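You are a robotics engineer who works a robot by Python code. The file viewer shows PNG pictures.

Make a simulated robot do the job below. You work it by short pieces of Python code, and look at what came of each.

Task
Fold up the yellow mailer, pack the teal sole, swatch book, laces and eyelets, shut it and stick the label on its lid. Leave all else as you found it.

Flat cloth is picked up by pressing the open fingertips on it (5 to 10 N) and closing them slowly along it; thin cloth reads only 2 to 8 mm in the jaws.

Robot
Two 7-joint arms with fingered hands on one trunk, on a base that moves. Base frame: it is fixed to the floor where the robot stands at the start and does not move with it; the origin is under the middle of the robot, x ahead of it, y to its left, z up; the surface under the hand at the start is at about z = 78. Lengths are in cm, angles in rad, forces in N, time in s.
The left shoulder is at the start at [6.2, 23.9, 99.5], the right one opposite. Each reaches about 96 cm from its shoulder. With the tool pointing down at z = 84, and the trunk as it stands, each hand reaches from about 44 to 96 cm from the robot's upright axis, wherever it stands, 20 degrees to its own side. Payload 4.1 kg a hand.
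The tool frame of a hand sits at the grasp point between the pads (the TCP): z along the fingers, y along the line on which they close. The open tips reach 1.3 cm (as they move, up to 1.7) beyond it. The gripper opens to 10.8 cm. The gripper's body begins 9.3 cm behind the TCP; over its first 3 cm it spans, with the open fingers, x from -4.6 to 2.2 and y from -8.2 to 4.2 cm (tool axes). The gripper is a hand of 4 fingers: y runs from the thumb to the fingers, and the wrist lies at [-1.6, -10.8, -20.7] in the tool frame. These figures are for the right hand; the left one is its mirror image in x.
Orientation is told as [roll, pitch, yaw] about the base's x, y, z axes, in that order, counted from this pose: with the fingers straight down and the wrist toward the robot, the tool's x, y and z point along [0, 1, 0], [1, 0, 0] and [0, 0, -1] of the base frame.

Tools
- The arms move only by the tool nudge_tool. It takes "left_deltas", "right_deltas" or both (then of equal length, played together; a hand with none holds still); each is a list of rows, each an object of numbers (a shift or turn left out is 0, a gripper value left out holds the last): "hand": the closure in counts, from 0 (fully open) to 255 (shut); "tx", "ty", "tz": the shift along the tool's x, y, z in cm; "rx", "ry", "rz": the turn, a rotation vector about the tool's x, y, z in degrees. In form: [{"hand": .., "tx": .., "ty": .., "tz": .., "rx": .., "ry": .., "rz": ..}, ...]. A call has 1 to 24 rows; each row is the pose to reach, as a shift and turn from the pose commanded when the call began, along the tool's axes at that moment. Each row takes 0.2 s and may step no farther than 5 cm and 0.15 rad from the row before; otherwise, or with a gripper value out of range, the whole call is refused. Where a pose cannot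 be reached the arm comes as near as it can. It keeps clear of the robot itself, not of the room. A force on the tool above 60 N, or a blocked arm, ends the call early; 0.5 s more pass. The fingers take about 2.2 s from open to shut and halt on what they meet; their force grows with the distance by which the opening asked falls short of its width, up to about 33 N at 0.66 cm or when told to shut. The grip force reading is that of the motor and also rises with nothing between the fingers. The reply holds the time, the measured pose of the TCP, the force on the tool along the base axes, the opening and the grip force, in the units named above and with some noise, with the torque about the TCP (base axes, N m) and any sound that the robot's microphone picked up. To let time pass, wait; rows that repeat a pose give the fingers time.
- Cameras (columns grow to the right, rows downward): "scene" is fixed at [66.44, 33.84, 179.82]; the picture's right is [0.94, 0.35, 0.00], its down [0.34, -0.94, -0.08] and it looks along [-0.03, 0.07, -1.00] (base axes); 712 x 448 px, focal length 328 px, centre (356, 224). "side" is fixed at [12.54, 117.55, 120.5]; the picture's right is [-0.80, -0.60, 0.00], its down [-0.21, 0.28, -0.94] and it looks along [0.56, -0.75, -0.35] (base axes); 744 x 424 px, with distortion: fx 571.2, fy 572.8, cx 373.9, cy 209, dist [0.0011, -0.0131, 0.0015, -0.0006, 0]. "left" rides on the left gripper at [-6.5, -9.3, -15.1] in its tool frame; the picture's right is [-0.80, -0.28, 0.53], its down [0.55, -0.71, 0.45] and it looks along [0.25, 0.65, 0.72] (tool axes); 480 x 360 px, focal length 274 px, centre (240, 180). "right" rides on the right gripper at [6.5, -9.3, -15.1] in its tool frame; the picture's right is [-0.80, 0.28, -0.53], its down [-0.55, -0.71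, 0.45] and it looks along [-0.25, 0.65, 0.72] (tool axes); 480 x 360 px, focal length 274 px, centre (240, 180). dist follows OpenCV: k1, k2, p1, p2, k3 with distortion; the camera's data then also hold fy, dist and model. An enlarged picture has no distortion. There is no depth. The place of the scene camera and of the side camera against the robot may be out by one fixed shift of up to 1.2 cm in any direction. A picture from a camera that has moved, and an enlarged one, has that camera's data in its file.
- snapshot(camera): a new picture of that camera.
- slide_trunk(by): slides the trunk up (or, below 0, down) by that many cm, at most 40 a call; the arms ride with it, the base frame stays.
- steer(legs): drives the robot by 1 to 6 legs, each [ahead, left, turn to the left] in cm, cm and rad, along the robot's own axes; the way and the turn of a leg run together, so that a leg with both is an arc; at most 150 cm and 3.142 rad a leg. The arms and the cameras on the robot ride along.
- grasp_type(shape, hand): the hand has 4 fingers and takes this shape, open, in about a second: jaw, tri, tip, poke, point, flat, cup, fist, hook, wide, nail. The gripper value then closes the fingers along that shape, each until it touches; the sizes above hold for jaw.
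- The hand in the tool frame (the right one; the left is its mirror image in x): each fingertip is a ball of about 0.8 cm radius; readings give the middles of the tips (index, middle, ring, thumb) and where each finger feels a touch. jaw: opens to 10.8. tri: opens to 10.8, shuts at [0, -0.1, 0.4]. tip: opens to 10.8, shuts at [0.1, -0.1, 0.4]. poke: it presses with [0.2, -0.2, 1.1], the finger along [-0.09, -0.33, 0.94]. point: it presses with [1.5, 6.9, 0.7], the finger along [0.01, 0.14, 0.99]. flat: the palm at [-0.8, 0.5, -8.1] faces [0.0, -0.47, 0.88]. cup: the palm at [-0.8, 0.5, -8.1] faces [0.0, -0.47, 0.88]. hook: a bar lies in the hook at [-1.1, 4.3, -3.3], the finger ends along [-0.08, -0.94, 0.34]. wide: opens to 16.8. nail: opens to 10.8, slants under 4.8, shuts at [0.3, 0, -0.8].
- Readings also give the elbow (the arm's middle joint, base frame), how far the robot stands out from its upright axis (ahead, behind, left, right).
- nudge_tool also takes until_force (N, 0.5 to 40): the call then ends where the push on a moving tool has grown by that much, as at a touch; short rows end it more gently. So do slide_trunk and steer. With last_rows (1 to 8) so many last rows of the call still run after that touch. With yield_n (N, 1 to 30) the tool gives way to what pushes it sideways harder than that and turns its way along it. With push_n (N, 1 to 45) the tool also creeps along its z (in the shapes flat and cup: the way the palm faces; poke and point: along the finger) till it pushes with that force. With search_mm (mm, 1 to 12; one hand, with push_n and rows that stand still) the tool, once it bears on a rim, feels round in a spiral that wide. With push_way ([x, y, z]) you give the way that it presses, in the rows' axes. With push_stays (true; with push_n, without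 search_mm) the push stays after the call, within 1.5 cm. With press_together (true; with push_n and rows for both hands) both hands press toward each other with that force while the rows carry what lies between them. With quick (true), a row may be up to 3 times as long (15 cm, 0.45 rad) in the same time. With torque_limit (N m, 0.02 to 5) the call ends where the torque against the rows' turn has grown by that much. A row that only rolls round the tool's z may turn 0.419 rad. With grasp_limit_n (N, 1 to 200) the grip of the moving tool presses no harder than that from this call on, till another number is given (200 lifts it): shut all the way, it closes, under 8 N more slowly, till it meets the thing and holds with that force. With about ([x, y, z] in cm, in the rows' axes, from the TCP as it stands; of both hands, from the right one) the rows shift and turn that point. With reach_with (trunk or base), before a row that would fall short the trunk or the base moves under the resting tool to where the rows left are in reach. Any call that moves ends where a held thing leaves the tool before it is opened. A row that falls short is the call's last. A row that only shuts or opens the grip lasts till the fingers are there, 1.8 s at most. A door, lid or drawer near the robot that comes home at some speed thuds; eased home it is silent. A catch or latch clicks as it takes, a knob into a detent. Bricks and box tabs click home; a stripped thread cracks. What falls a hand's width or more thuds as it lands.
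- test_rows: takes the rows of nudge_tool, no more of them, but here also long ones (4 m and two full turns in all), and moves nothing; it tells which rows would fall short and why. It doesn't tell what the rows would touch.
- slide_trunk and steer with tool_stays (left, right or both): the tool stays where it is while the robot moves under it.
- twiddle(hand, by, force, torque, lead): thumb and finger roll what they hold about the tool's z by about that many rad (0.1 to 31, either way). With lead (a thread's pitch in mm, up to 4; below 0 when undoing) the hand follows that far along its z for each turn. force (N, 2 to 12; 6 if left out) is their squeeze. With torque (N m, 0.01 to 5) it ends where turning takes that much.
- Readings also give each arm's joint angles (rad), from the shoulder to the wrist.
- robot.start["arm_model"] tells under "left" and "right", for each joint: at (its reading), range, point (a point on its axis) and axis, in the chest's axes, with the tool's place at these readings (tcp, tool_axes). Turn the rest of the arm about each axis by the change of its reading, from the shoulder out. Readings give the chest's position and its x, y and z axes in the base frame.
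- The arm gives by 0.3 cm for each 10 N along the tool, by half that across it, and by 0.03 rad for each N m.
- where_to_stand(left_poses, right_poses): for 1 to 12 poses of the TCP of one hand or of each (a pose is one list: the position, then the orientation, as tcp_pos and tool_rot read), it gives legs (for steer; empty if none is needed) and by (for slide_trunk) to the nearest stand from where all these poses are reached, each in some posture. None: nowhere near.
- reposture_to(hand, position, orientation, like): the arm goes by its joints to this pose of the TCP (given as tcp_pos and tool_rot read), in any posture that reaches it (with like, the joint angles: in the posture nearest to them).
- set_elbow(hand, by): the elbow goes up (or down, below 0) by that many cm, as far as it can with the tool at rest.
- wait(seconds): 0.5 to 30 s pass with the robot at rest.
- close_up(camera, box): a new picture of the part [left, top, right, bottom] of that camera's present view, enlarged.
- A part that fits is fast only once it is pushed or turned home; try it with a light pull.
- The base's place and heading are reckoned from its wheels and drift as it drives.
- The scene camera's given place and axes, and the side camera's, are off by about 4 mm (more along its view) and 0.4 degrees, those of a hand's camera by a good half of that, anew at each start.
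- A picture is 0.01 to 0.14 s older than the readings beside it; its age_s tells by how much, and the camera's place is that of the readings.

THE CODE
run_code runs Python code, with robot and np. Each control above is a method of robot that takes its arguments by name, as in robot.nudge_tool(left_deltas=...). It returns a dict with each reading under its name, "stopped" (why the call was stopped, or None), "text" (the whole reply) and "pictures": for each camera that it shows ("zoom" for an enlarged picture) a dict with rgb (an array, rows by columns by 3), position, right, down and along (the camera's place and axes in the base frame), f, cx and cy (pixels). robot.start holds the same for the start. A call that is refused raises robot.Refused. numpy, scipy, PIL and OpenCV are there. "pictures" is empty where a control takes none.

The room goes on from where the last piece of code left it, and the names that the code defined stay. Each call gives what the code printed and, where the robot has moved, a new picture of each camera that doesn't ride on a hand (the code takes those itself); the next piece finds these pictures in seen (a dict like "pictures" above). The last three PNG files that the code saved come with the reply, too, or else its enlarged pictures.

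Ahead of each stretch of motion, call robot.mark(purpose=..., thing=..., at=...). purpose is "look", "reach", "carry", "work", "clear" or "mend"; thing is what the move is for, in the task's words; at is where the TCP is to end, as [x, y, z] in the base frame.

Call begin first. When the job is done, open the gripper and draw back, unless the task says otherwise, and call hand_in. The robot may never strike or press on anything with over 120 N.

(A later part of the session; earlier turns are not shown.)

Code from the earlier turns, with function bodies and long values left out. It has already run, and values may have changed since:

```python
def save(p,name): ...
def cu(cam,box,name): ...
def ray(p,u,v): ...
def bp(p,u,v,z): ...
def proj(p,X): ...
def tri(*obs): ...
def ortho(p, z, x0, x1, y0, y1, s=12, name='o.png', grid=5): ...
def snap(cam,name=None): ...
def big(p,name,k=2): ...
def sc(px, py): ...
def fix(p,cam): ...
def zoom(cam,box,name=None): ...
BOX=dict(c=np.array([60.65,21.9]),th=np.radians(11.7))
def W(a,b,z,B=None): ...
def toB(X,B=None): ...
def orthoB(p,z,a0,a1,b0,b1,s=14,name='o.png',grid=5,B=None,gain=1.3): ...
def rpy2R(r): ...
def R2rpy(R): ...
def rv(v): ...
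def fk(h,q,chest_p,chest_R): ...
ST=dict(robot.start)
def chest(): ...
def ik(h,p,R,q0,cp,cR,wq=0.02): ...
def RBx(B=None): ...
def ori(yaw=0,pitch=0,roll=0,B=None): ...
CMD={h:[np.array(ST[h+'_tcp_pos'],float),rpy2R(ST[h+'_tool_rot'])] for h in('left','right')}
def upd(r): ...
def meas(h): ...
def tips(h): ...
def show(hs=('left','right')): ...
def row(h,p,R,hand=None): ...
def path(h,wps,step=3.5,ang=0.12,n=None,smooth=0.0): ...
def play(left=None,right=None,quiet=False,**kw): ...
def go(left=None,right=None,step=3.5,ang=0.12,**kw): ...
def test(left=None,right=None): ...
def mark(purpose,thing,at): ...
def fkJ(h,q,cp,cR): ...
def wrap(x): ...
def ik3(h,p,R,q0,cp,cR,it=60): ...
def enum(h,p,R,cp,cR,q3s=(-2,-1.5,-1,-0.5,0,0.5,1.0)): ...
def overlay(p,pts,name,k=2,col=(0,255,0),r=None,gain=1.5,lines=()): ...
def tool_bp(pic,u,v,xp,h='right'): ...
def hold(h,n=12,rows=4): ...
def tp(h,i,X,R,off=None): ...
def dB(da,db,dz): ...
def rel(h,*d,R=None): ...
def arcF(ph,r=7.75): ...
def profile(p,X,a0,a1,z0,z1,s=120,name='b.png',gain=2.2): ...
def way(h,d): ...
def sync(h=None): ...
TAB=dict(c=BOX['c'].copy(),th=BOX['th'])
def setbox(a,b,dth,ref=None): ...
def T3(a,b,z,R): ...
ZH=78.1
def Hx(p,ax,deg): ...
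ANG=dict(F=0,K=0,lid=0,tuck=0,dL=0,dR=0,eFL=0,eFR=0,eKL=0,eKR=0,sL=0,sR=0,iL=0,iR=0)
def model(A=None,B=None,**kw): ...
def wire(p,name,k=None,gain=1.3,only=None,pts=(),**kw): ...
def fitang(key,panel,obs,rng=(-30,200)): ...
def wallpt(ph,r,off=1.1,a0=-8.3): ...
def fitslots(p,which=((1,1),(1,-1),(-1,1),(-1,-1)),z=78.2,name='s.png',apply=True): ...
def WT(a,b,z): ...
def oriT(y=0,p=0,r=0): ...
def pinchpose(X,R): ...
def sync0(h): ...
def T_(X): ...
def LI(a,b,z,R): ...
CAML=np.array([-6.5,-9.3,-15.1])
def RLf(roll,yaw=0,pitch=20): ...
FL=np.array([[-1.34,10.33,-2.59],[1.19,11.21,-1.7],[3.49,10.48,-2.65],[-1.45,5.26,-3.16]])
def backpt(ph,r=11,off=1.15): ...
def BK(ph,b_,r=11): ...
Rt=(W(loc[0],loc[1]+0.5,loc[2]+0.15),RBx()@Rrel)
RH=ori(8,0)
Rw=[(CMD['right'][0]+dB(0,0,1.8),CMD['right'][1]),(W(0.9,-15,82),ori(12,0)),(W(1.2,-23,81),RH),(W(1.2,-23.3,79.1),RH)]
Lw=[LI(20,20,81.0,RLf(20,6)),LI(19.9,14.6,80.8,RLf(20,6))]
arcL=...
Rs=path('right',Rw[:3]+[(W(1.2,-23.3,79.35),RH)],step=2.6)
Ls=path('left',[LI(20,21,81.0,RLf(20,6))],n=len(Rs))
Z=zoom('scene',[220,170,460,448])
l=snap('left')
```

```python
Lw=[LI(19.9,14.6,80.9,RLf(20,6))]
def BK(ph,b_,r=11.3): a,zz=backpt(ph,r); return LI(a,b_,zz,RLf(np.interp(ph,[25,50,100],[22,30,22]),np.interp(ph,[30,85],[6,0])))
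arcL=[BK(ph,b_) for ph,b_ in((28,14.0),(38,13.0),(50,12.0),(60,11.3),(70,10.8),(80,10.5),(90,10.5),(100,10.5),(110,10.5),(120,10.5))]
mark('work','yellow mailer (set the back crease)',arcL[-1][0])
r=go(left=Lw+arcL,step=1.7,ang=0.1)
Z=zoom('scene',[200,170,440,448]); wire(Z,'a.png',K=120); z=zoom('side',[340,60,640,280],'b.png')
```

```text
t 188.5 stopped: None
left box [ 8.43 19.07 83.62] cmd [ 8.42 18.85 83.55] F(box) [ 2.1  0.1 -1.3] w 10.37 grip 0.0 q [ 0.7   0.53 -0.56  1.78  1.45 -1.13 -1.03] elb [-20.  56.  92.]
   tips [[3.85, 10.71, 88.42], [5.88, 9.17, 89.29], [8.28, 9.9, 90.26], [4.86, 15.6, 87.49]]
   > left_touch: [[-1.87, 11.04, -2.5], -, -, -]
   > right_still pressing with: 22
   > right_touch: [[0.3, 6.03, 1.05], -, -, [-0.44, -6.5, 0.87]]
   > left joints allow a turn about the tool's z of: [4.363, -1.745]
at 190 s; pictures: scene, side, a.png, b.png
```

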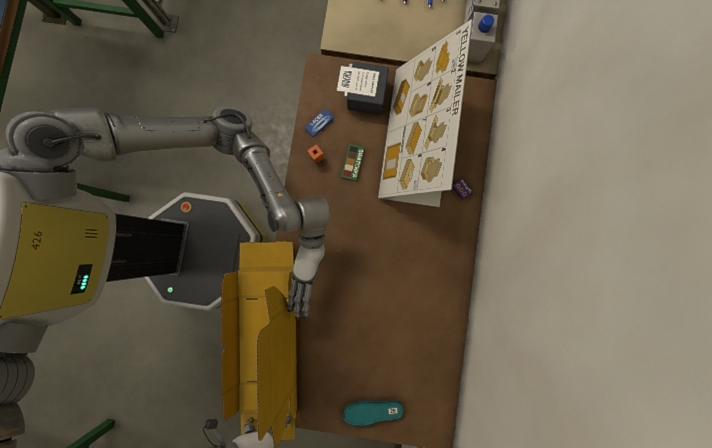

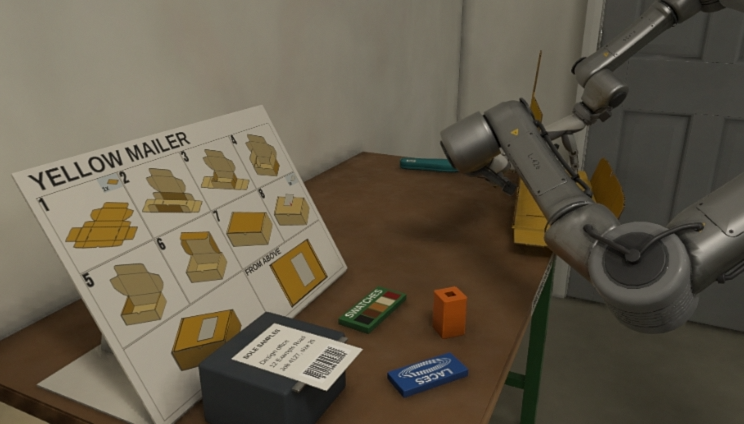

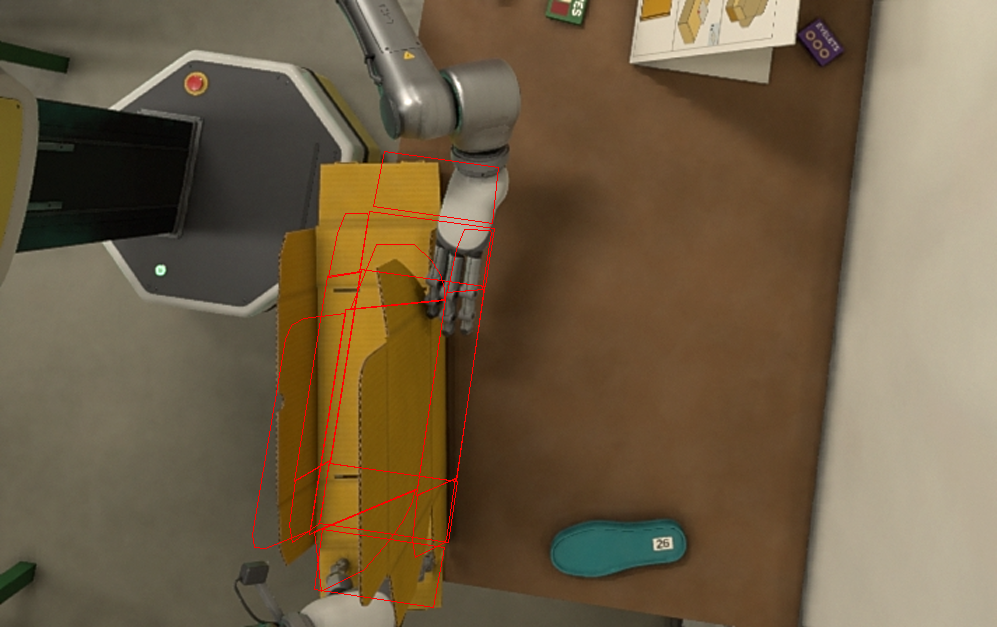

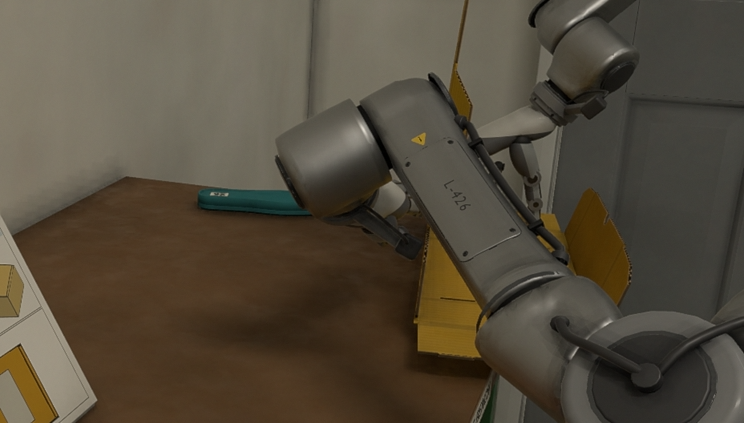

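```python
def slotpose(p,uvs,ids,z=78.2):
    D=np.array([toB(bp(p,u,v,z),TAB)[:2] for u,v in uvs]); S=np.array([[4.48*a,12.22*b] if abs(a)==1 else [a,b] for a,b in ids])
    s0=S-S.mean(0);d0=D-D.mean(0); th=np.arctan2(np.sum(s0[:,0]*d0[:,1]-s0[:,1]*d0[:,0]),np.sum(s0*d0)); t=D.mean(0)-rv([0,0,th])[:2,:2]@S.mean(0)
    print('res',np.round(D-(S@rv([0,0,th])[:2,:2].T+t),2).tolist()); setbox(t[0],t[1],np.degrees(th),TAB)
slotpose(Z,[(346/1.4,290/1.4),(347/1.4,477/1.4),(321/1.4,164/1.4),(439/1.4,163/1.4)],[(-1,1),(-1,-1),(-7.85,29),(7.95,29)])
CAMR=np.array([6.5,-9.3,-15.1]); WRR=np.array([-1.6,-10.8,-20.7])
p,R=meas('right'); print('R cam',np.round(toB(p+R@CAMR),1),'tips',np.round(toB(tips('right')),1)[[0,3]]); print('L idx',np.round(toB(tips('left')),1)[0])
wire(Z,'a.png',K=97); wire(z,'b.png',K=97); wire(snap('right'),'c.png',K=97,gain=1.8)
```

```text
res [[-0.08, -0.11], [0.08, -0.08], [-0.2, 0.19], [0.2, 0.01]]
BOX in table frame [-14.27 -18.89] 9.87
R cam [ -8.2 -15.7  94.4] tips [[  6.6 -22.3  78.9]
 [ -4.7 -22.8  79.1]]
L idx [ 9.2 10.8 88.4]
at 192 s; pictures: a.png, b.png, c.png
```

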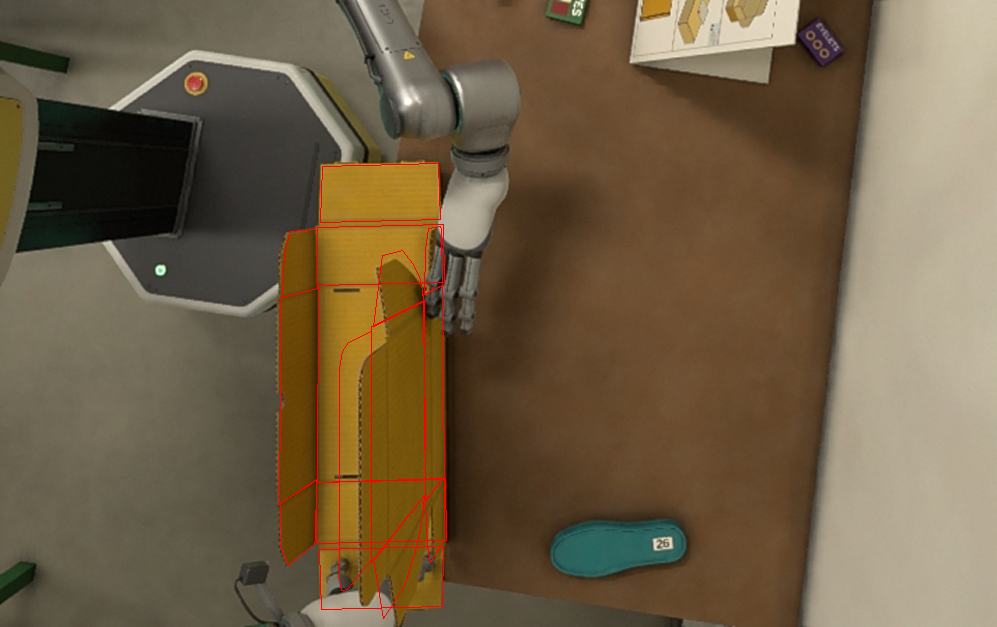

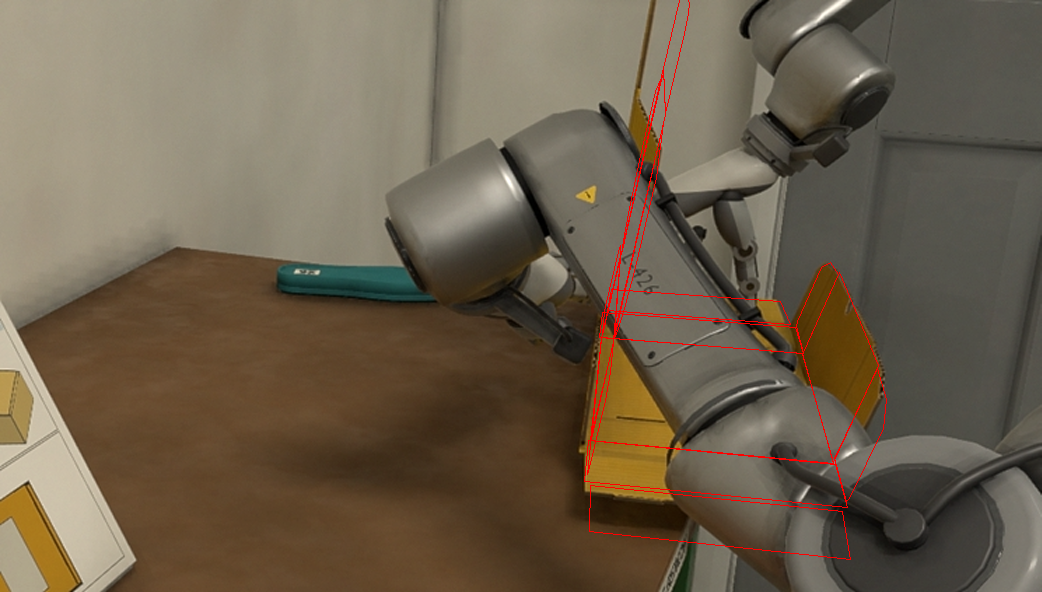

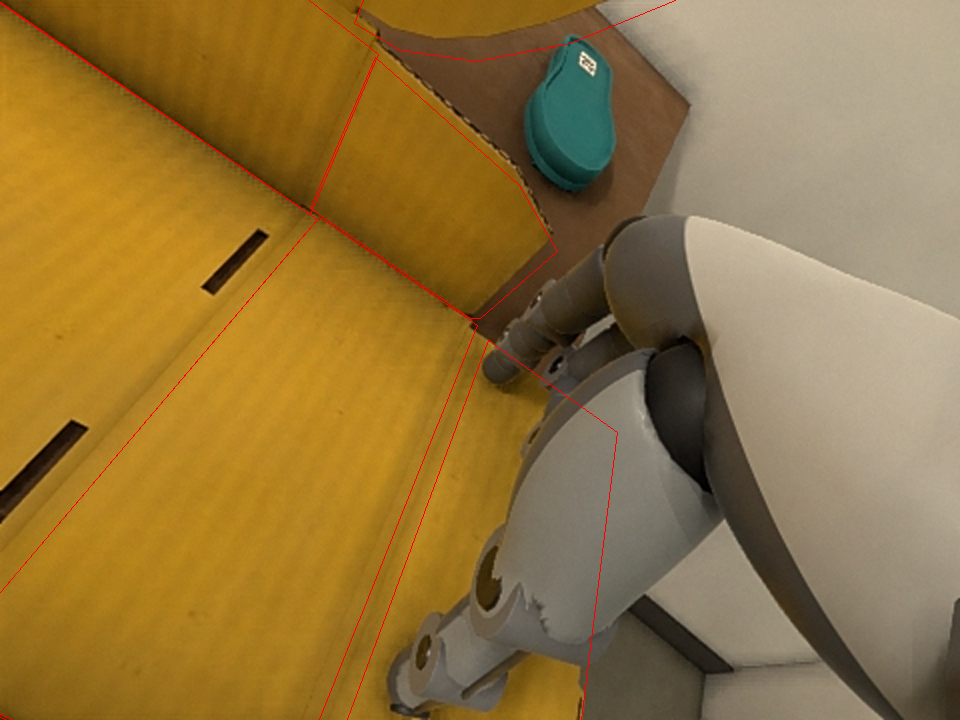

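```python
sync('right'); p,R=CMD['right']; piv=p+R@np.array([-0.3,0,0.4])
seq=[]
for a_ in(5,10,14):
    R2=R@rv([0,np.radians(a_),0]); seq.append((piv-R2@np.array([-0.3,0,0.4]),R2,0))
mark('work','yellow mailer (hold the right flap)',seq[-1][0])
r=play(right=seq,quiet=True)
r=robot.nudge_tool(right_deltas=[{'tz':0.0}]*4,push_n=28,push_way=way('right',(0,0,-1)),push_stays=True); upd(r); sync('right'); show(['right'])
sync('left')
def BK2(ph,b_,r): a,zz=backpt(ph,r); return LI(a,b_,zz,RLf(22,-3))
arcL=[BK2(89,10.3,16),BK2(89,9.8,22.3)]+[BK2(ph,9.6,np.interp(ph,[90,150],[22.3,20.3])) for ph in(96,104,112,120,128,135)]
test(left=arcL)
mark('work','yellow mailer (set the back crease)',arcL[-1][0])
r=go(left=arcL,step=2.2,ang=0.1)
Z=zoom('scene',[200,170,440,448]); wire(Z,'a.png',K=132); z=zoom('side',[400,60,700,280]); wire(z,'b.png',K=132); wire(snap('right'),'c.png',K=132,gain=1.8)
```

```text
t 195.7 stopped: None
right box [  1.08 -22.12  79.31] cmd [  1.09 -21.98  78.43] F(box) [-1.1 -0.5 26. ] w 9.93 grip 0.1 q [ 1.81  1.3  -2.58  1.68 -2.36 -0.14 -1.62] elb [-26. -29. 129.]
   tips [[6.53, -21.97, 78.75], [0.68, -24.38, 83.97], [0.26, -26.26, 84.46], [-5.0, -22.7, 79.06]]
   > left_mean force: [1.44, 0.76, -0.01]
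   > left_touch: [[-1.71, 11.22, -2.52], -, -, -]
   > right_mean force: [-0.7, -1.59, 27.94]
   > right_still pressing with: 28
   > right_touch: [[-0.42, 6.0, 0.96], -, -, [-1.39, -6.58, 0.82]]
   > right joints allow a turn about the tool's z of: [6.283, -1.745]
every row is in reach
left fingertips at the last pose, as now bent (base frame): [[42.0, 7.4, 93.6], [44.5, 6.7, 94.2], [46.5, 8.0, 95.2], [41.6, 12.4, 92.4]]
t 200.5 stopped: None
left box [-0.25 17.67 88.68] cmd [-0.39 17.7  88.71] F(box) [-0.8  1.   0.9] w 10.36 grip 0.2 q [ 0.53  0.56 -0.66  2.35  1.03 -1.16 -0.47] elb [-12.  63.  87.]
   tips [[-5.26, 9.63, 93.47], [-3.38, 7.96, 94.41], [-0.94, 8.56, 95.37], [-4.01, 14.44, 92.58]]
   > left_touch: [[-1.88, 10.21, -2.07], -, -, -]
   > right_still pressing with: 28
   > right_touch: [[-0.16, 6.3, 0.71], -, -, [-1.42, -6.82, 0.69]]
   > left joints allow a turn about the tool's z of: [4.538, -1.396]
at 204 s; pictures: scene, side, a.png, b.png, c.png
```

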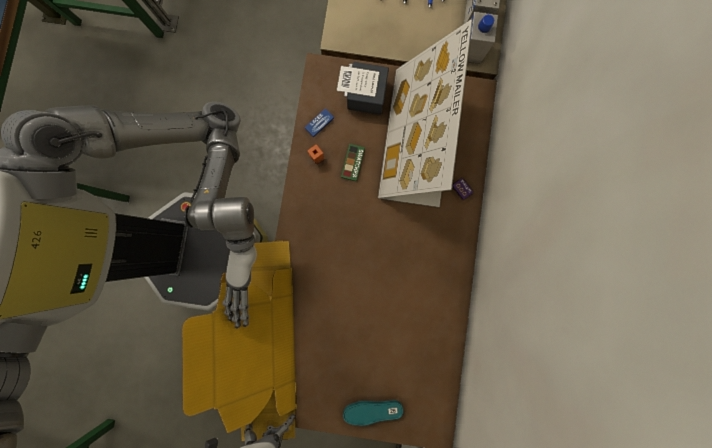

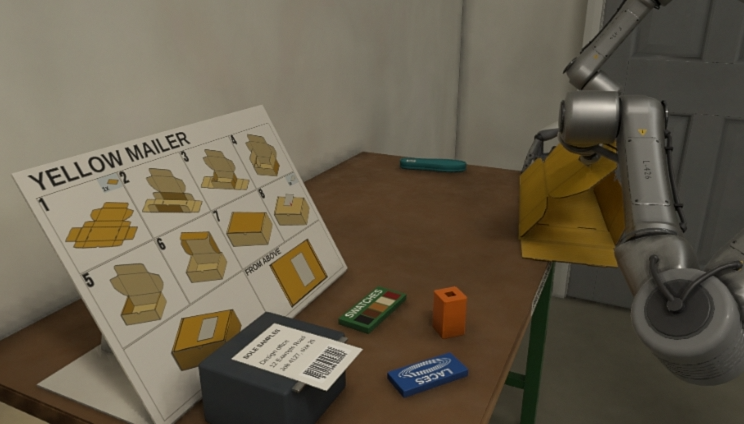

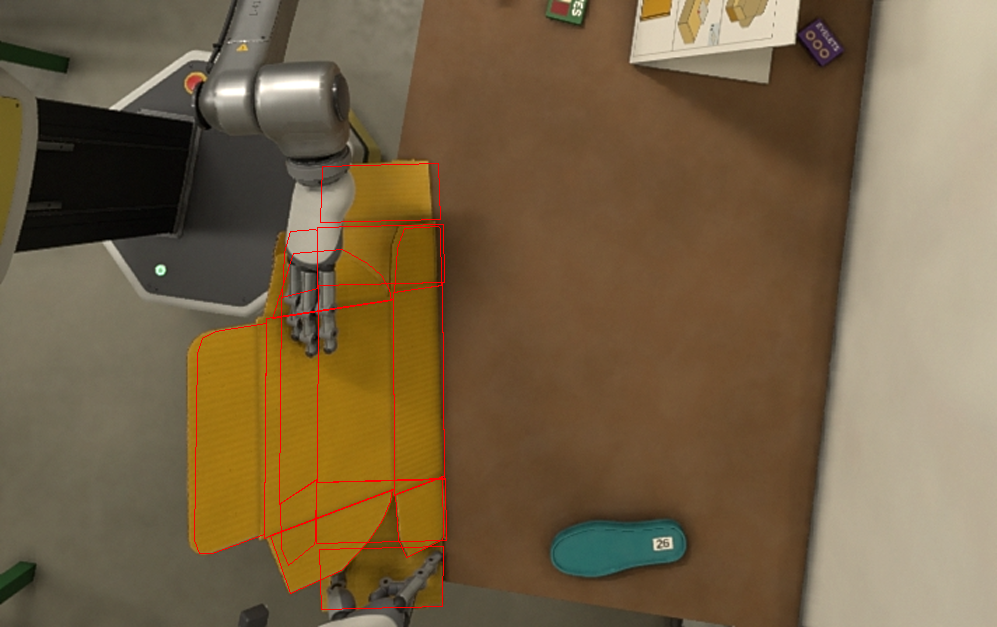

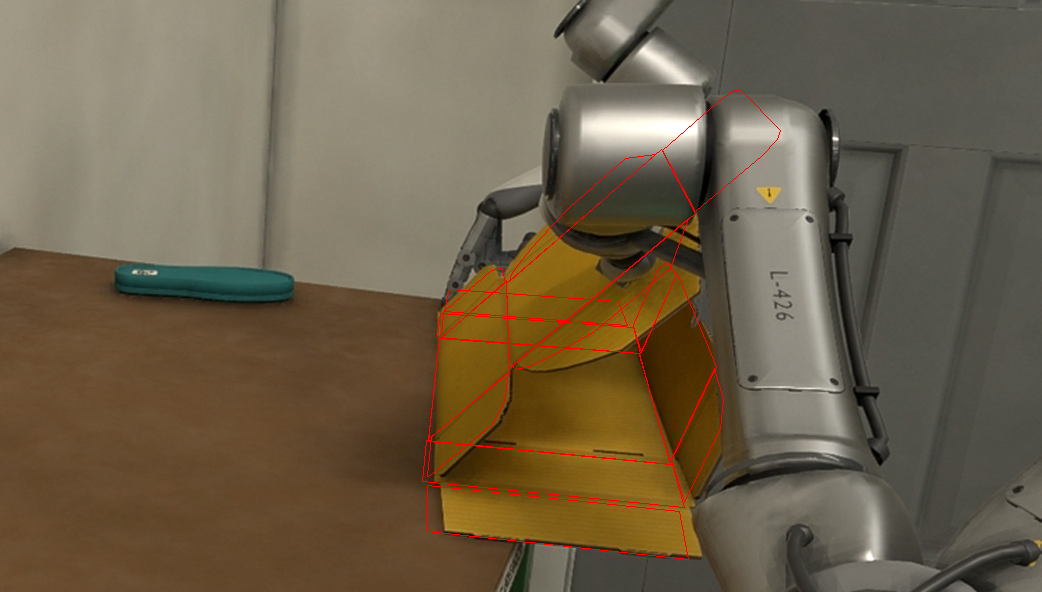

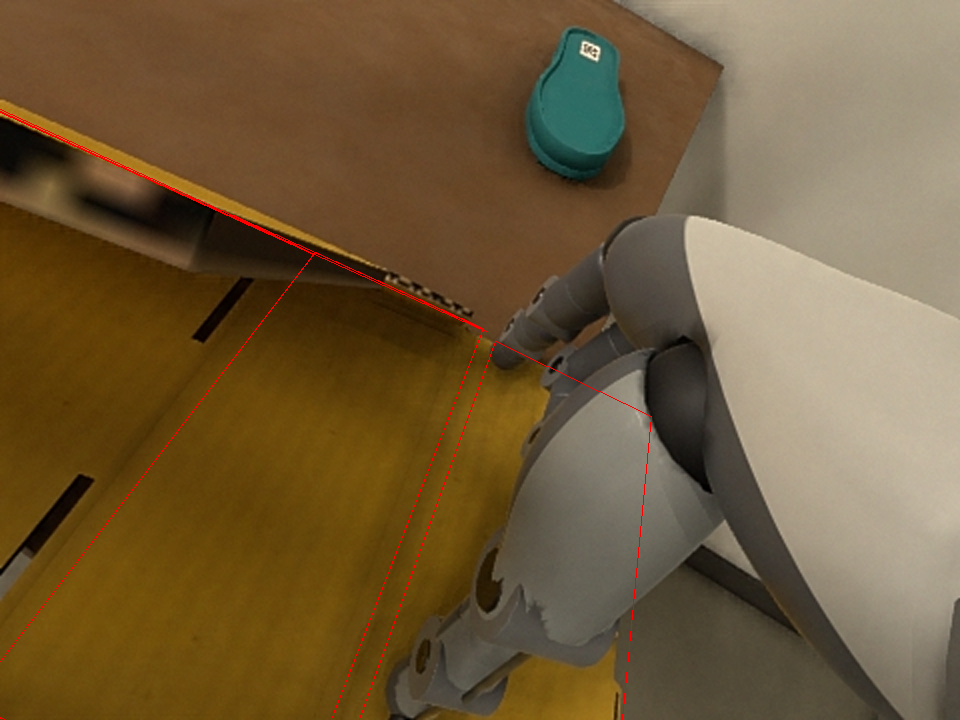

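```python
setbox(-0.55,0,1.3)
arcL=[BK2(ph,9.6,r_) for ph,r_ in((139,20.0),(146,19.3))]
r=go(left=arcL,step=1.0,until_force=3)
z=zoom('side',[400,60,700,280]); wire(z,'a.png',K=140,only=['K','lid','base','eKL'])
if not r['stopped']: pass
backL=[BK2(ph,b_,r_) for ph,b_,r_ in((135,9.6,19.3),(120,9.8,19),(105,10.2,18.5),(90,10.8,18),(75,11.5,17.5),(62,13,17),(55,19.5,15))]
test(left=backL)
mark('clear','yellow mailer (lid)',backL[-1][0])
r=go(left=backL,step=3.0)
Z=zoom('scene',[200,170,440,448]); wire(Z,'b.png',K=66); z=zoom('side',[340,60,640,280]); wire(z,'c.png',K=66)
```

```text
BOX in table frame [-14.81 -18.98] 11.17
t 207.9 stopped: None
left box [-1.75 17.75 84.9 ] cmd [-1.85 17.7  84.94] F(box) [1.5 0.4 2. ] w 10.36 grip 0.1 q [ 0.44  0.54 -0.73  2.37  0.91 -1.13 -0.47] elb [-13.  64.  85.]
   tips [[-6.82, 9.75, 89.83], [-4.88, 8.04, 90.63], [-2.43, 8.63, 91.58], [-5.41, 14.28, 88.69]]
   > left_touch: [[-1.76, 10.35, -2.24], -, -, [-1.9, 5.57, -2.05]]
   > right_still pressing with: 28
   > right_touch: [[-0.18, 6.42, 0.81], -, -, [-1.52, -6.83, 0.7]]
   > left joints allow a turn about the tool's z of: [4.712, -1.222]
every row is in reach
left fingertips at the last pose, as now bent (base frame): [[59.4, 25.3, 89.5], [61.7, 24.5, 90.3], [63.7, 25.9, 91.3], [58.7, 30.0, 88.5]]
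t 212.8 stopped: None
left box [23.46 27.38 84.48] cmd [23.05 27.6  84.82] F(box) [-0.3  0.8 -0.4] w 0.04 grip 0.1 q [ 0.71  0.65 -0.46  1.65  1.58 -1.15 -1.14] elb [-4. 65. 94.]
   tips [[18.41, 19.27, 89.58], [20.29, 17.66, 90.17], [22.73, 18.25, 91.14], [19.76, 23.9, 88.23]]
   > right_still pressing with: 28
   > right_touch: [[-0.18, 6.36, 0.85], -, -, [-1.4, -6.79, 0.66]]
   > left joints allow a turn about the tool's z of: [2.618, -2.443]
at 215 s; pictures: scene, side, a.png, b.png, c.png
```

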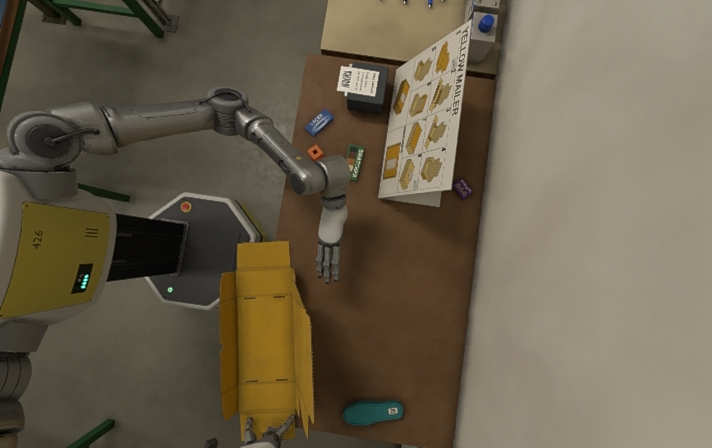

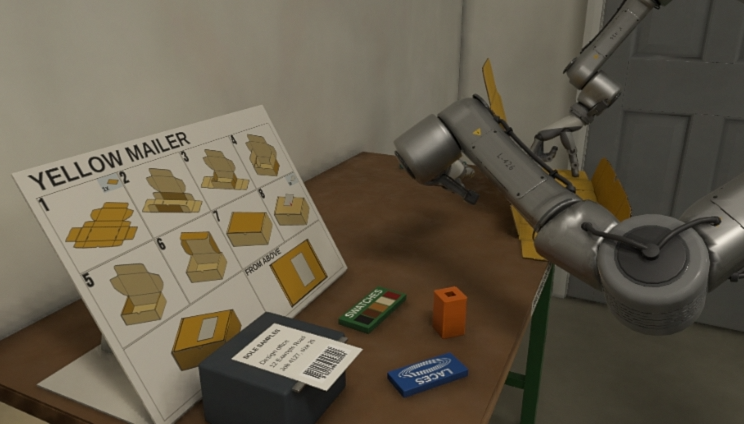

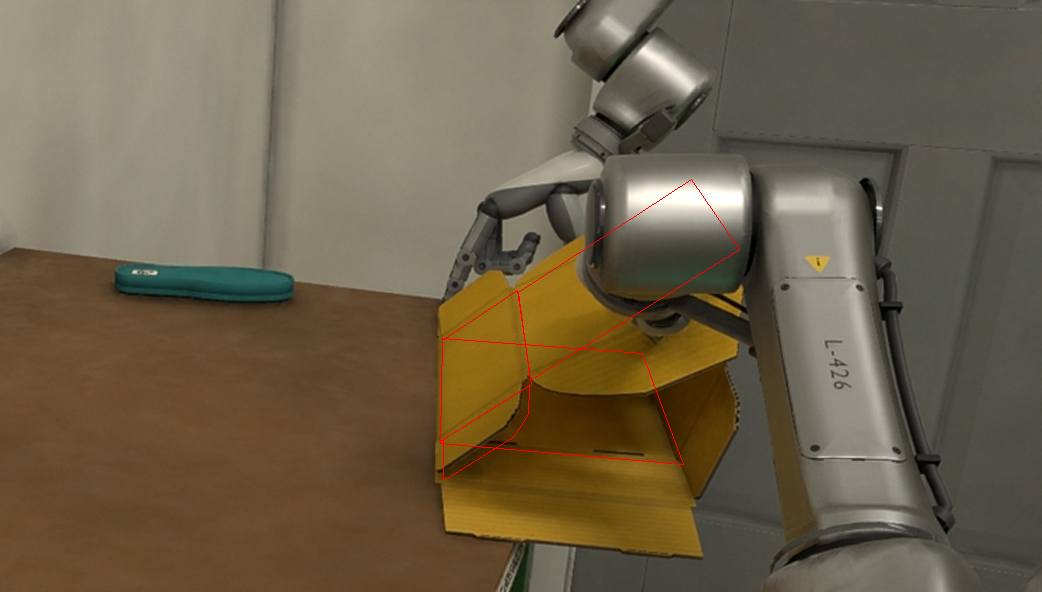

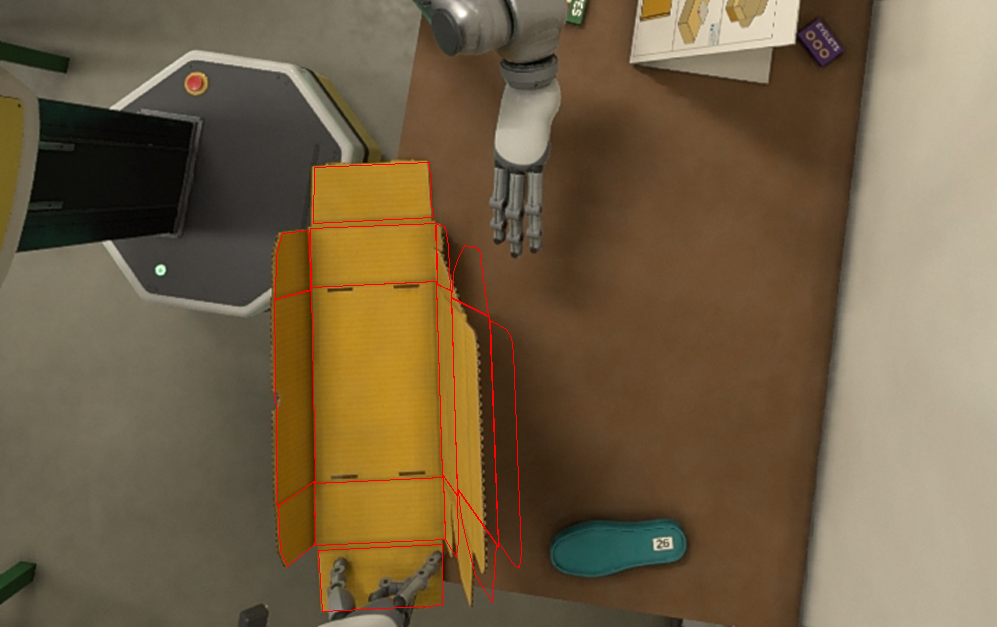

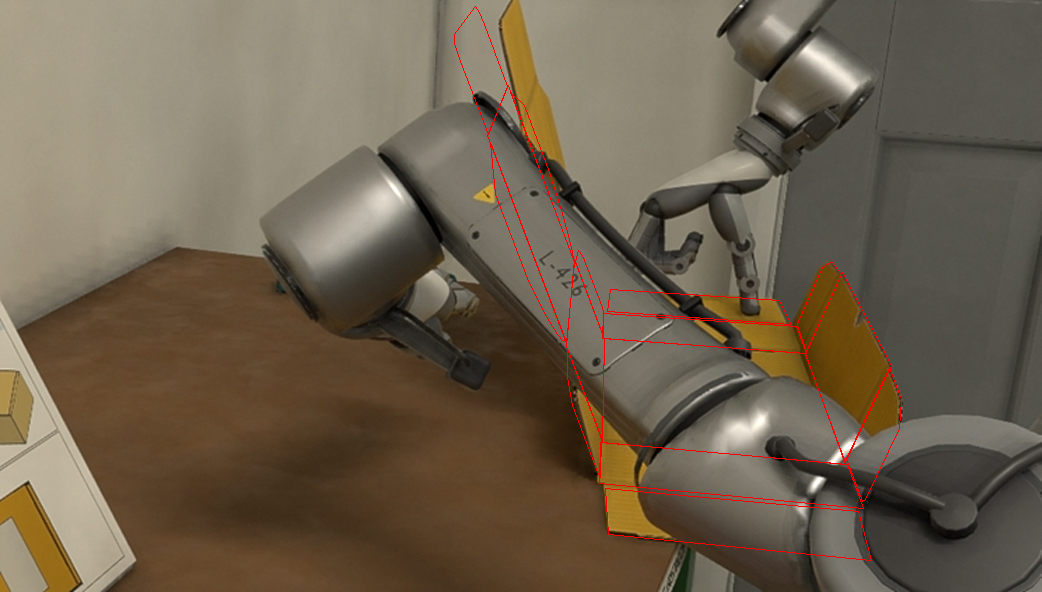

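```python
fitslots(Z); ANG.update(K=70,lid=4,dL=8)
sync('right'); Rh=ori(6,0,12)
Rw=[(CMD['right'][0]+dB(-0.2,0,2.2),CMD['right'][1]),(W(0,-12,81.5),Rh),(W(0,-3.5,80.2),Rh),(W(1,-3.3,79.9),Rh)]
push=(W(1,-3.3,79.9)+RBx(TAB)@np.array([7.2,0,0]),Rh)
test(right=Rw+[push])
mark('work','yellow mailer (push it back on the table)',push[0])
r=go(right=Rw,step=2.5,quiet=True)
r=go(right=[push],step=1.2)
Z=zoom('scene',[200,170,440,448]); B1=dict(BOX); setbox(6.6,-1.3,0); wire(Z,'a.png')
```

```text
slot 1 1 [-0.12  0.19] len 3.4 w 0.4
slot 1 -1 [-0.19  0.14] len 3.4 w 0.45
slot -1 1 [-0.14  0.17] len 3.35 w 0.45
slot -1 -1 [0.16 0.1 ] len 3.35 w 0.45
BOX in table frame [-14.91 -18.85] 11.44
every row is in reach
right fingertips at the last pose, as now bent (base frame): [[64.2, 1.9, 79.6], [59.5, -3.2, 84.7], [60.1, -5.0, 85.2], [53.8, -4.9, 79.6]]
t 222.5 stopped: None
right box [ 7.6  -5.13 79.87] cmd [ 8.06 -4.73 79.9 ] F(box) [-0.9  0.9  0.1] w 10.56 grip 0.0 q [ 1.71  1.11 -2.21  1.81 -2.28  0.2  -1.7 ] elb [-19. -25. 127.]
   tips [[13.98, -4.36, 79.56], [7.43, -7.27, 84.6], [7.24, -9.17, 85.15], [1.62, -6.49, 79.5]]
   > right joints allow a turn about the tool's z of: [6.283, -1.92]
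BOX in table frame [ -8.18 -18.81] 11.44
at 222 s; pictures: scene, side, s.png, a.png
```

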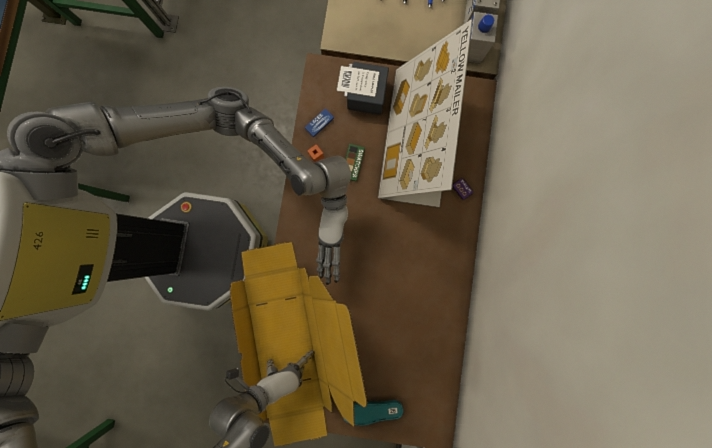

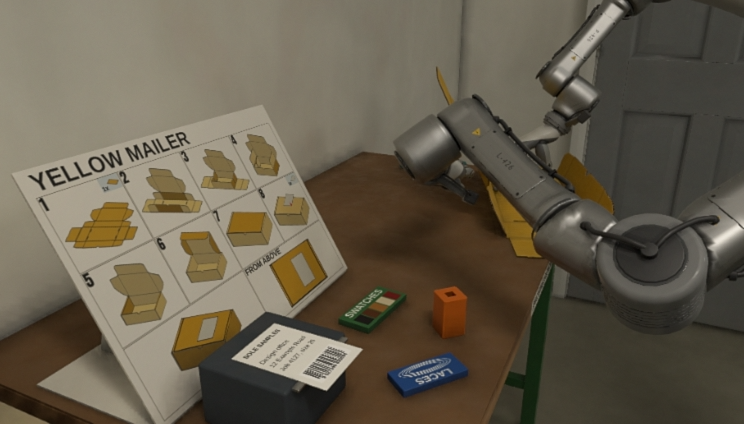

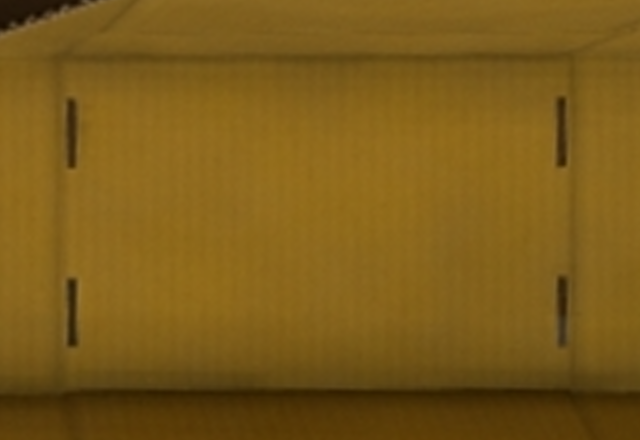

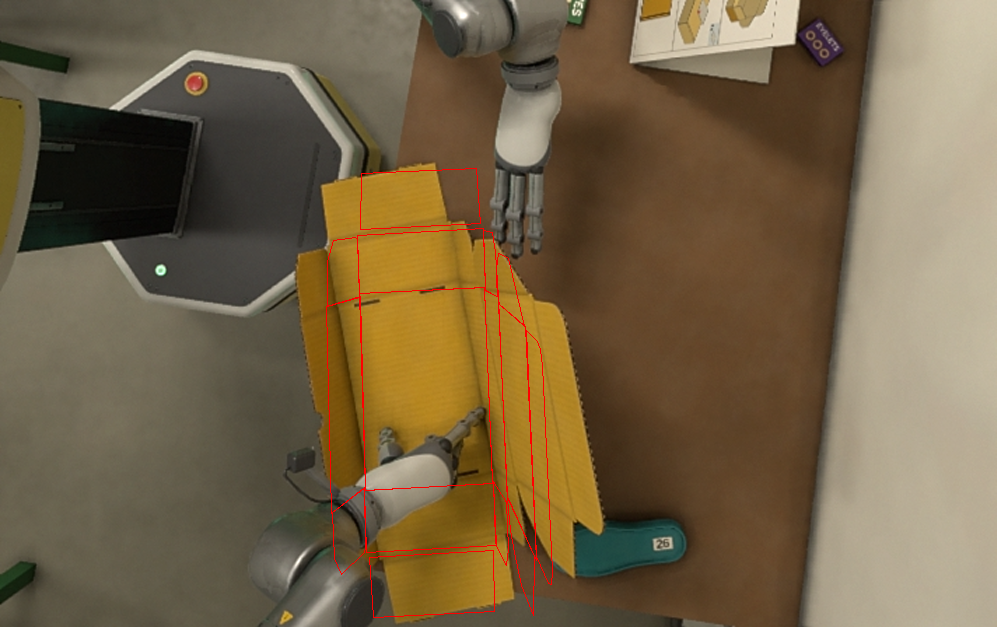

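```python
slotpose(Z,[(367/1.4,302/1.4),(432/1.4,289.5/1.4),(322/1.4,185/1.4),(436/1.4,164/1.4)],[(-1,1),(1,1),(-7.85,29),(7.95,29)])
fitslots(Z); print(np.round(toB(tips('right')),2)); wire(Z,'a.png',K=60)
for k,(a,b) in dict(FLflap=(-7.85,29),baseFL=(-8.45,12.85),Rend=(0,-29),KRear=(10.5,-20.5)).items(): print(k,T_(W(a,b,78)))
```

```text
res [[0.02, 0.09], [-0.03, 0.06], [-0.01, -0.03], [0.02, -0.12]]
BOX in table frame [ -9.53 -19.02] 19.3
slot 1 1 [-0.05  0.11] len 3.4 w 0.45
slot 1 -1 [0.5  0.07] len 2.85 w 0.5
slot -1 1 [-0.03  0.04] len 3.4 w 0.4
slot -1 -1 none
BOX in table frame [ -9.49 -18.93] 19.79
[[ 8.13 -4.44 79.56]
 [ 1.23 -6.36 84.6 ]
 [ 0.76 -8.22 85.15]
 [-4.41 -4.74 79.5 ]]
FLflap [-26.7   5.7  78. ]
baseFL [-21.79  -9.7   78.  ]
Rend [  0.33 -46.22  78.  ]
KRear [  7.33 -34.66  78.  ]
at 222 s; pictures: s.png, a.png
```

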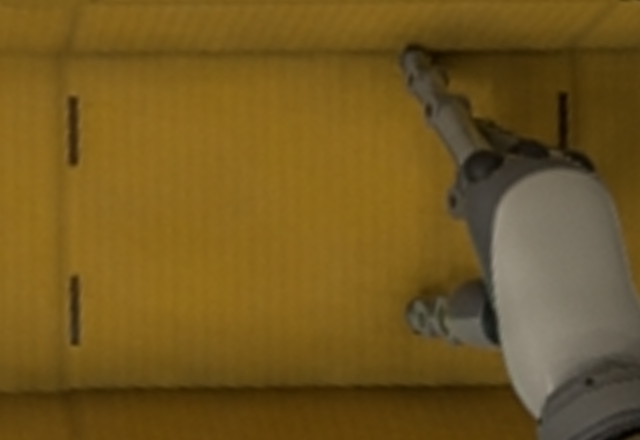

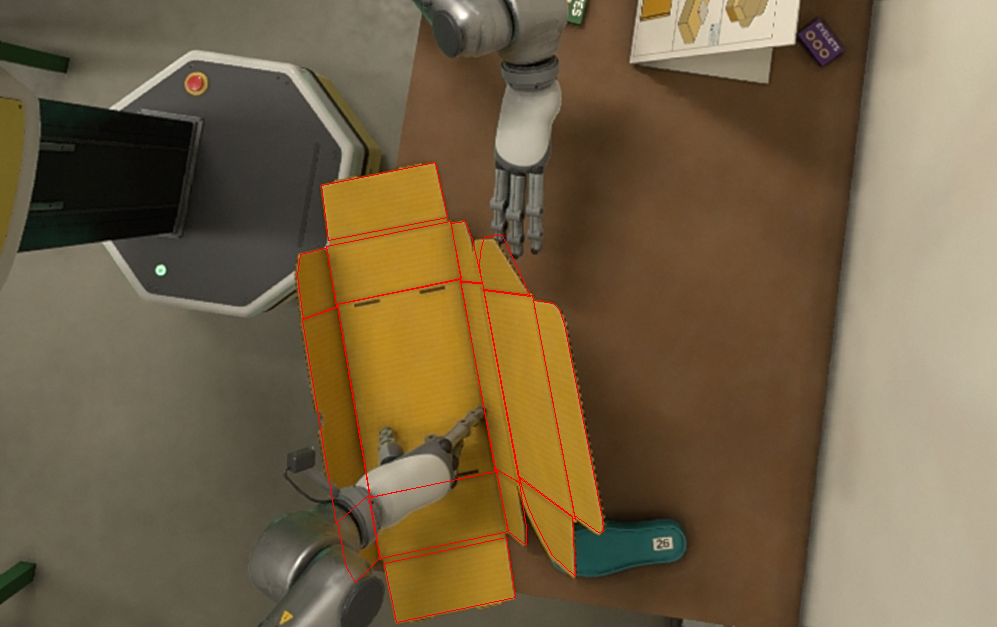

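```python
sync0('right'); Rh=ori(-2,0,12); IR=np.array(ST['right_fingertips'][0])
def RI(a,b,z,R): return (W(a,b,z)-R@IR,R)
Rw=[RI(6.6,-2,79.7,Rh),RI(6.6,9.5,79.7,Rh),RI(7.6,11,79.5,Rh),RI(12.4,11,79.5,Rh)]
test(right=Rw)
mark('mend','yellow mailer (square it up)',Rw[-1][0])
r=go(right=Rw[:3],step=2.3,quiet=True)
r=go(right=Rw[3:],step=1.0)
Z=zoom('scene',[200,170,440,448]); setbox(2.7,0,-8.5); wire(Z,'a.png',K=62)
```

```text
every row is in reach
right fingertips at the last pose, as now bent (base frame): [[59.9, 17.4, 79.5], [55.1, 12.3, 84.6], [55.7, 10.4, 85.1], [49.5, 10.7, 79.4]]
t 226.5 stopped: None
right box [ 6.12 11.34 79.76] cmd [ 5.98 11.17 79.82] F(box) [-1.2  0.1  0.2] w 10.0 grip 0.0 q [ 1.58  0.87 -1.85  1.87 -2.34  0.61 -1.55] elb [-19. -15. 121.]
   tips [[12.2, 11.15, 79.55], [5.66, 9.28, 84.5], [5.19, 7.43, 85.07], [0.0, 10.87, 79.41]]
   > left_touch: [-, [0.71, 11.88, -2.79], -, -]
   > right_touch: [[-0.51, 6.73, 0.78], -, -, -]
   > right joints allow a turn about the tool's z of: [5.585, -2.443]
BOX in table frame [ -6.95 -18.02] 11.29
at 227 s; pictures: scene, side, a.png
```

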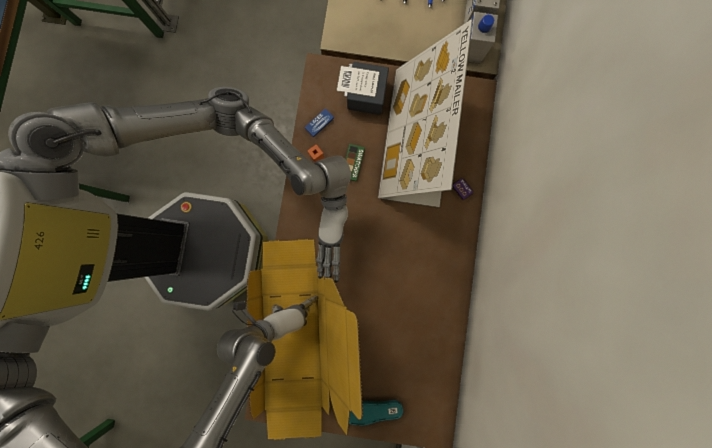

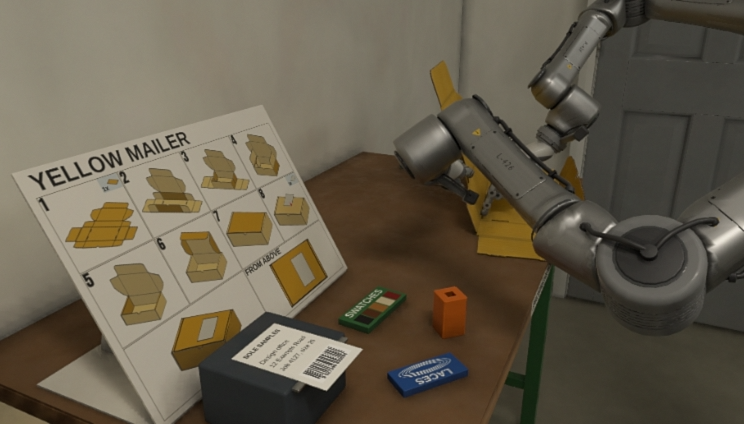

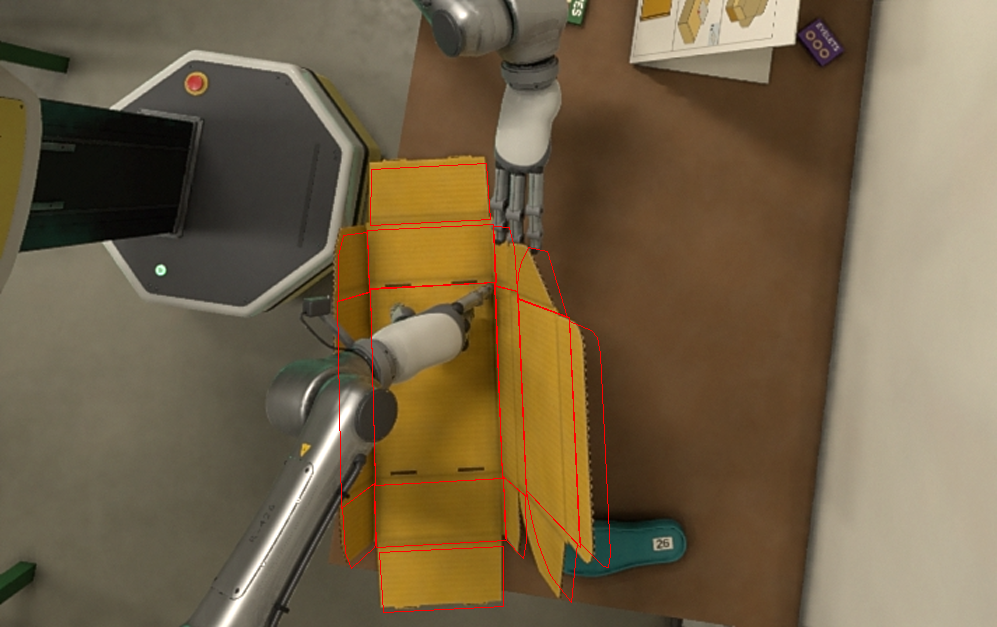

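```python
fitslots(Z); 
def earframe(which,s,wall):
    K=np.radians(wall); sg=1 if which=='K' else -1
    o=np.array([sg*8.45,s*12.45,ZH]); eh=np.array([sg*np.cos(K),0,np.sin(K)]); n=np.array([-sg*np.sin(K),0,np.cos(K)]); eb=np.array([0,s,0.])
    return o,eh,n,eb
def earpose(which,s,wall,eps,R,F,ref,u,h,rad=0.97,use=None):
    """TCP pose so that the deepest of the tips F touches the ear's outer face"""
    o,eh,n,eb=earframe(which,s,wall); e=np.radians(eps); d=np.cos(e)*eb+np.sin(e)*n; m=np.sin(e)*eb-np.cos(e)*n
    Fb=(F@R.T)@RBx(); Fb=Fb-Fb[ref]; X=o+u*d+h*eh
    idx=use or range(len(F)); dist=np.array([(Fb[i]@m) for i in idx]); X=X+m*(rad-dist.min())
    return (W(*X)-R@F[ref],R)
Rh=ori(2,0,13)
Rw=[(CMD['right'][0]+dB(-1.5,-1,0.4),CMD['right'][1]),(W(0.2,-5,80.2),Rh),(W(0.2,-5.2,79.3),Rh)]
sync0('left'); RL=RLf(0,0,20)
E1=[earpose('K',1,np.interp(e,[-15,10,45,90,165],[70,80,80,72,64]),e,RLf(0,np.interp(e,[60,165],[0,22]),20),FL,1,np.interp(e,[0,60,110,165],[5.8,5.6,5.8,6.6]),np.interp(e,[0,90,165],[3.4,2.6,3.4]),use=[0,1,2]) for e in(-15,0,15,30,45,60,75,90,105,120,135,150,163)]
for w_ in E1:
    f=toB(w_[0]+FL@w_[1].T); print(np.round(f,1).tolist(),np.round(T_(w_[0]+w_[1]@CAML),0))
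print(np.round(toB(tips('left')),1).tolist())
Lw=[LI(13.5,22.5,87,RLf(12,0)),LI(13,21.5,82.5,RLf(0,0)),E1[0]]
test(left=Lw+E1[1:])
```

```text
slot 1 1 [-0.97  0.9 ] len 2.45 w 0.35
slot 1 -1 [-0.29  0.85] len 3.4 w 0.35
slot -1 1 [-1.55  0.89] len 0.9 w 0.35
slot -1 -1 [-0.11  0.85] len 3.4 w 0.35
BOX in table frame [ -7.32 -17.22] 11.3
[[11.9, 18.2, 80.1], [14.4, 17.1, 79.5], [16.7, 18.1, 80.2], [11.8, 23.2, 78.9]] [-9. 24. 85.]
[[10.2, 19.4, 81.1], [12.7, 18.2, 80.5], [15.0, 19.3, 81.2], [10.1, 24.3, 79.9]] [-11.  25.  86.]
[[8.0, 20.0, 81.6], [10.6, 18.8, 81.0], [12.9, 19.8, 81.7], [7.9, 24.9, 80.4]] [-13.  25.  87.]
[[5.9, 19.8, 81.8], [8.4, 18.7, 81.3], [10.7, 19.7, 81.9], [5.8, 24.8, 80.6]] [-15.  25.  87.]
[[3.9, 19.0, 82.0], [6.4, 17.9, 81.5], [8.7, 18.9, 82.1], [3.8, 23.9, 80.8]] [-17.  23.  87.]
[[2.4, 17.5, 82.4], [5.0, 16.4, 81.8], [7.3, 17.4, 82.5], [2.3, 22.5, 81.2]] [-18.  22.  87.]
[[1.6, 15.8, 82.7], [4.1, 14.9, 82.1], [6.4, 16.0, 82.8], [1.2, 20.8, 81.5]] [-20.  19.  88.]
[[1.2, 14.3, 82.9], [3.8, 13.4, 82.3], [6.0, 14.7, 83.0], [0.5, 19.2, 81.7]] [-21.  17.  88.]
[[1.2, 12.6, 83.2], [3.9, 11.9, 82.7], [6.0, 13.3, 83.3], [0.3, 17.5, 82.0]] [-21.  15.  88.]
[[1.5, 10.9, 83.4], [4.3, 10.3, 82.9], [6.3, 11.8, 83.5], [0.4, 15.7, 82.2]] [-22.  12.  88.]
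[[2.3, 9.2, 83.4], [5.0, 8.8, 82.9], [6.9, 10.4, 83.5], [0.8, 13.9, 82.2]] [-22.  10.  88.]
[[3.1, 7.9, 83.4], [5.8, 7.6, 82.9], [7.7, 9.3, 83.5], [1.4, 12.5, 82.2]] [-22.   8.  88.]
[[4.0, 6.8, 83.2], [6.7, 6.7, 82.7], [8.5, 8.4, 83.3], [2.0, 11.4, 82.0]] [-21.   6.  88.]
[[10.8, 18.9, 89.6], [12.8, 17.3, 90.1], [15.1, 17.9, 91.1], [12.1, 23.6, 88.2]]
every row is in reach
left fingertips at the last pose, as now bent (base frame): [[57.9, 11.4, 83.6], [60.4, 12.3, 83.4], [61.3, 14.6, 83.5], [54.4, 14.7, 82.1]]
at 227 s; pictures: scene, side, s.png
```

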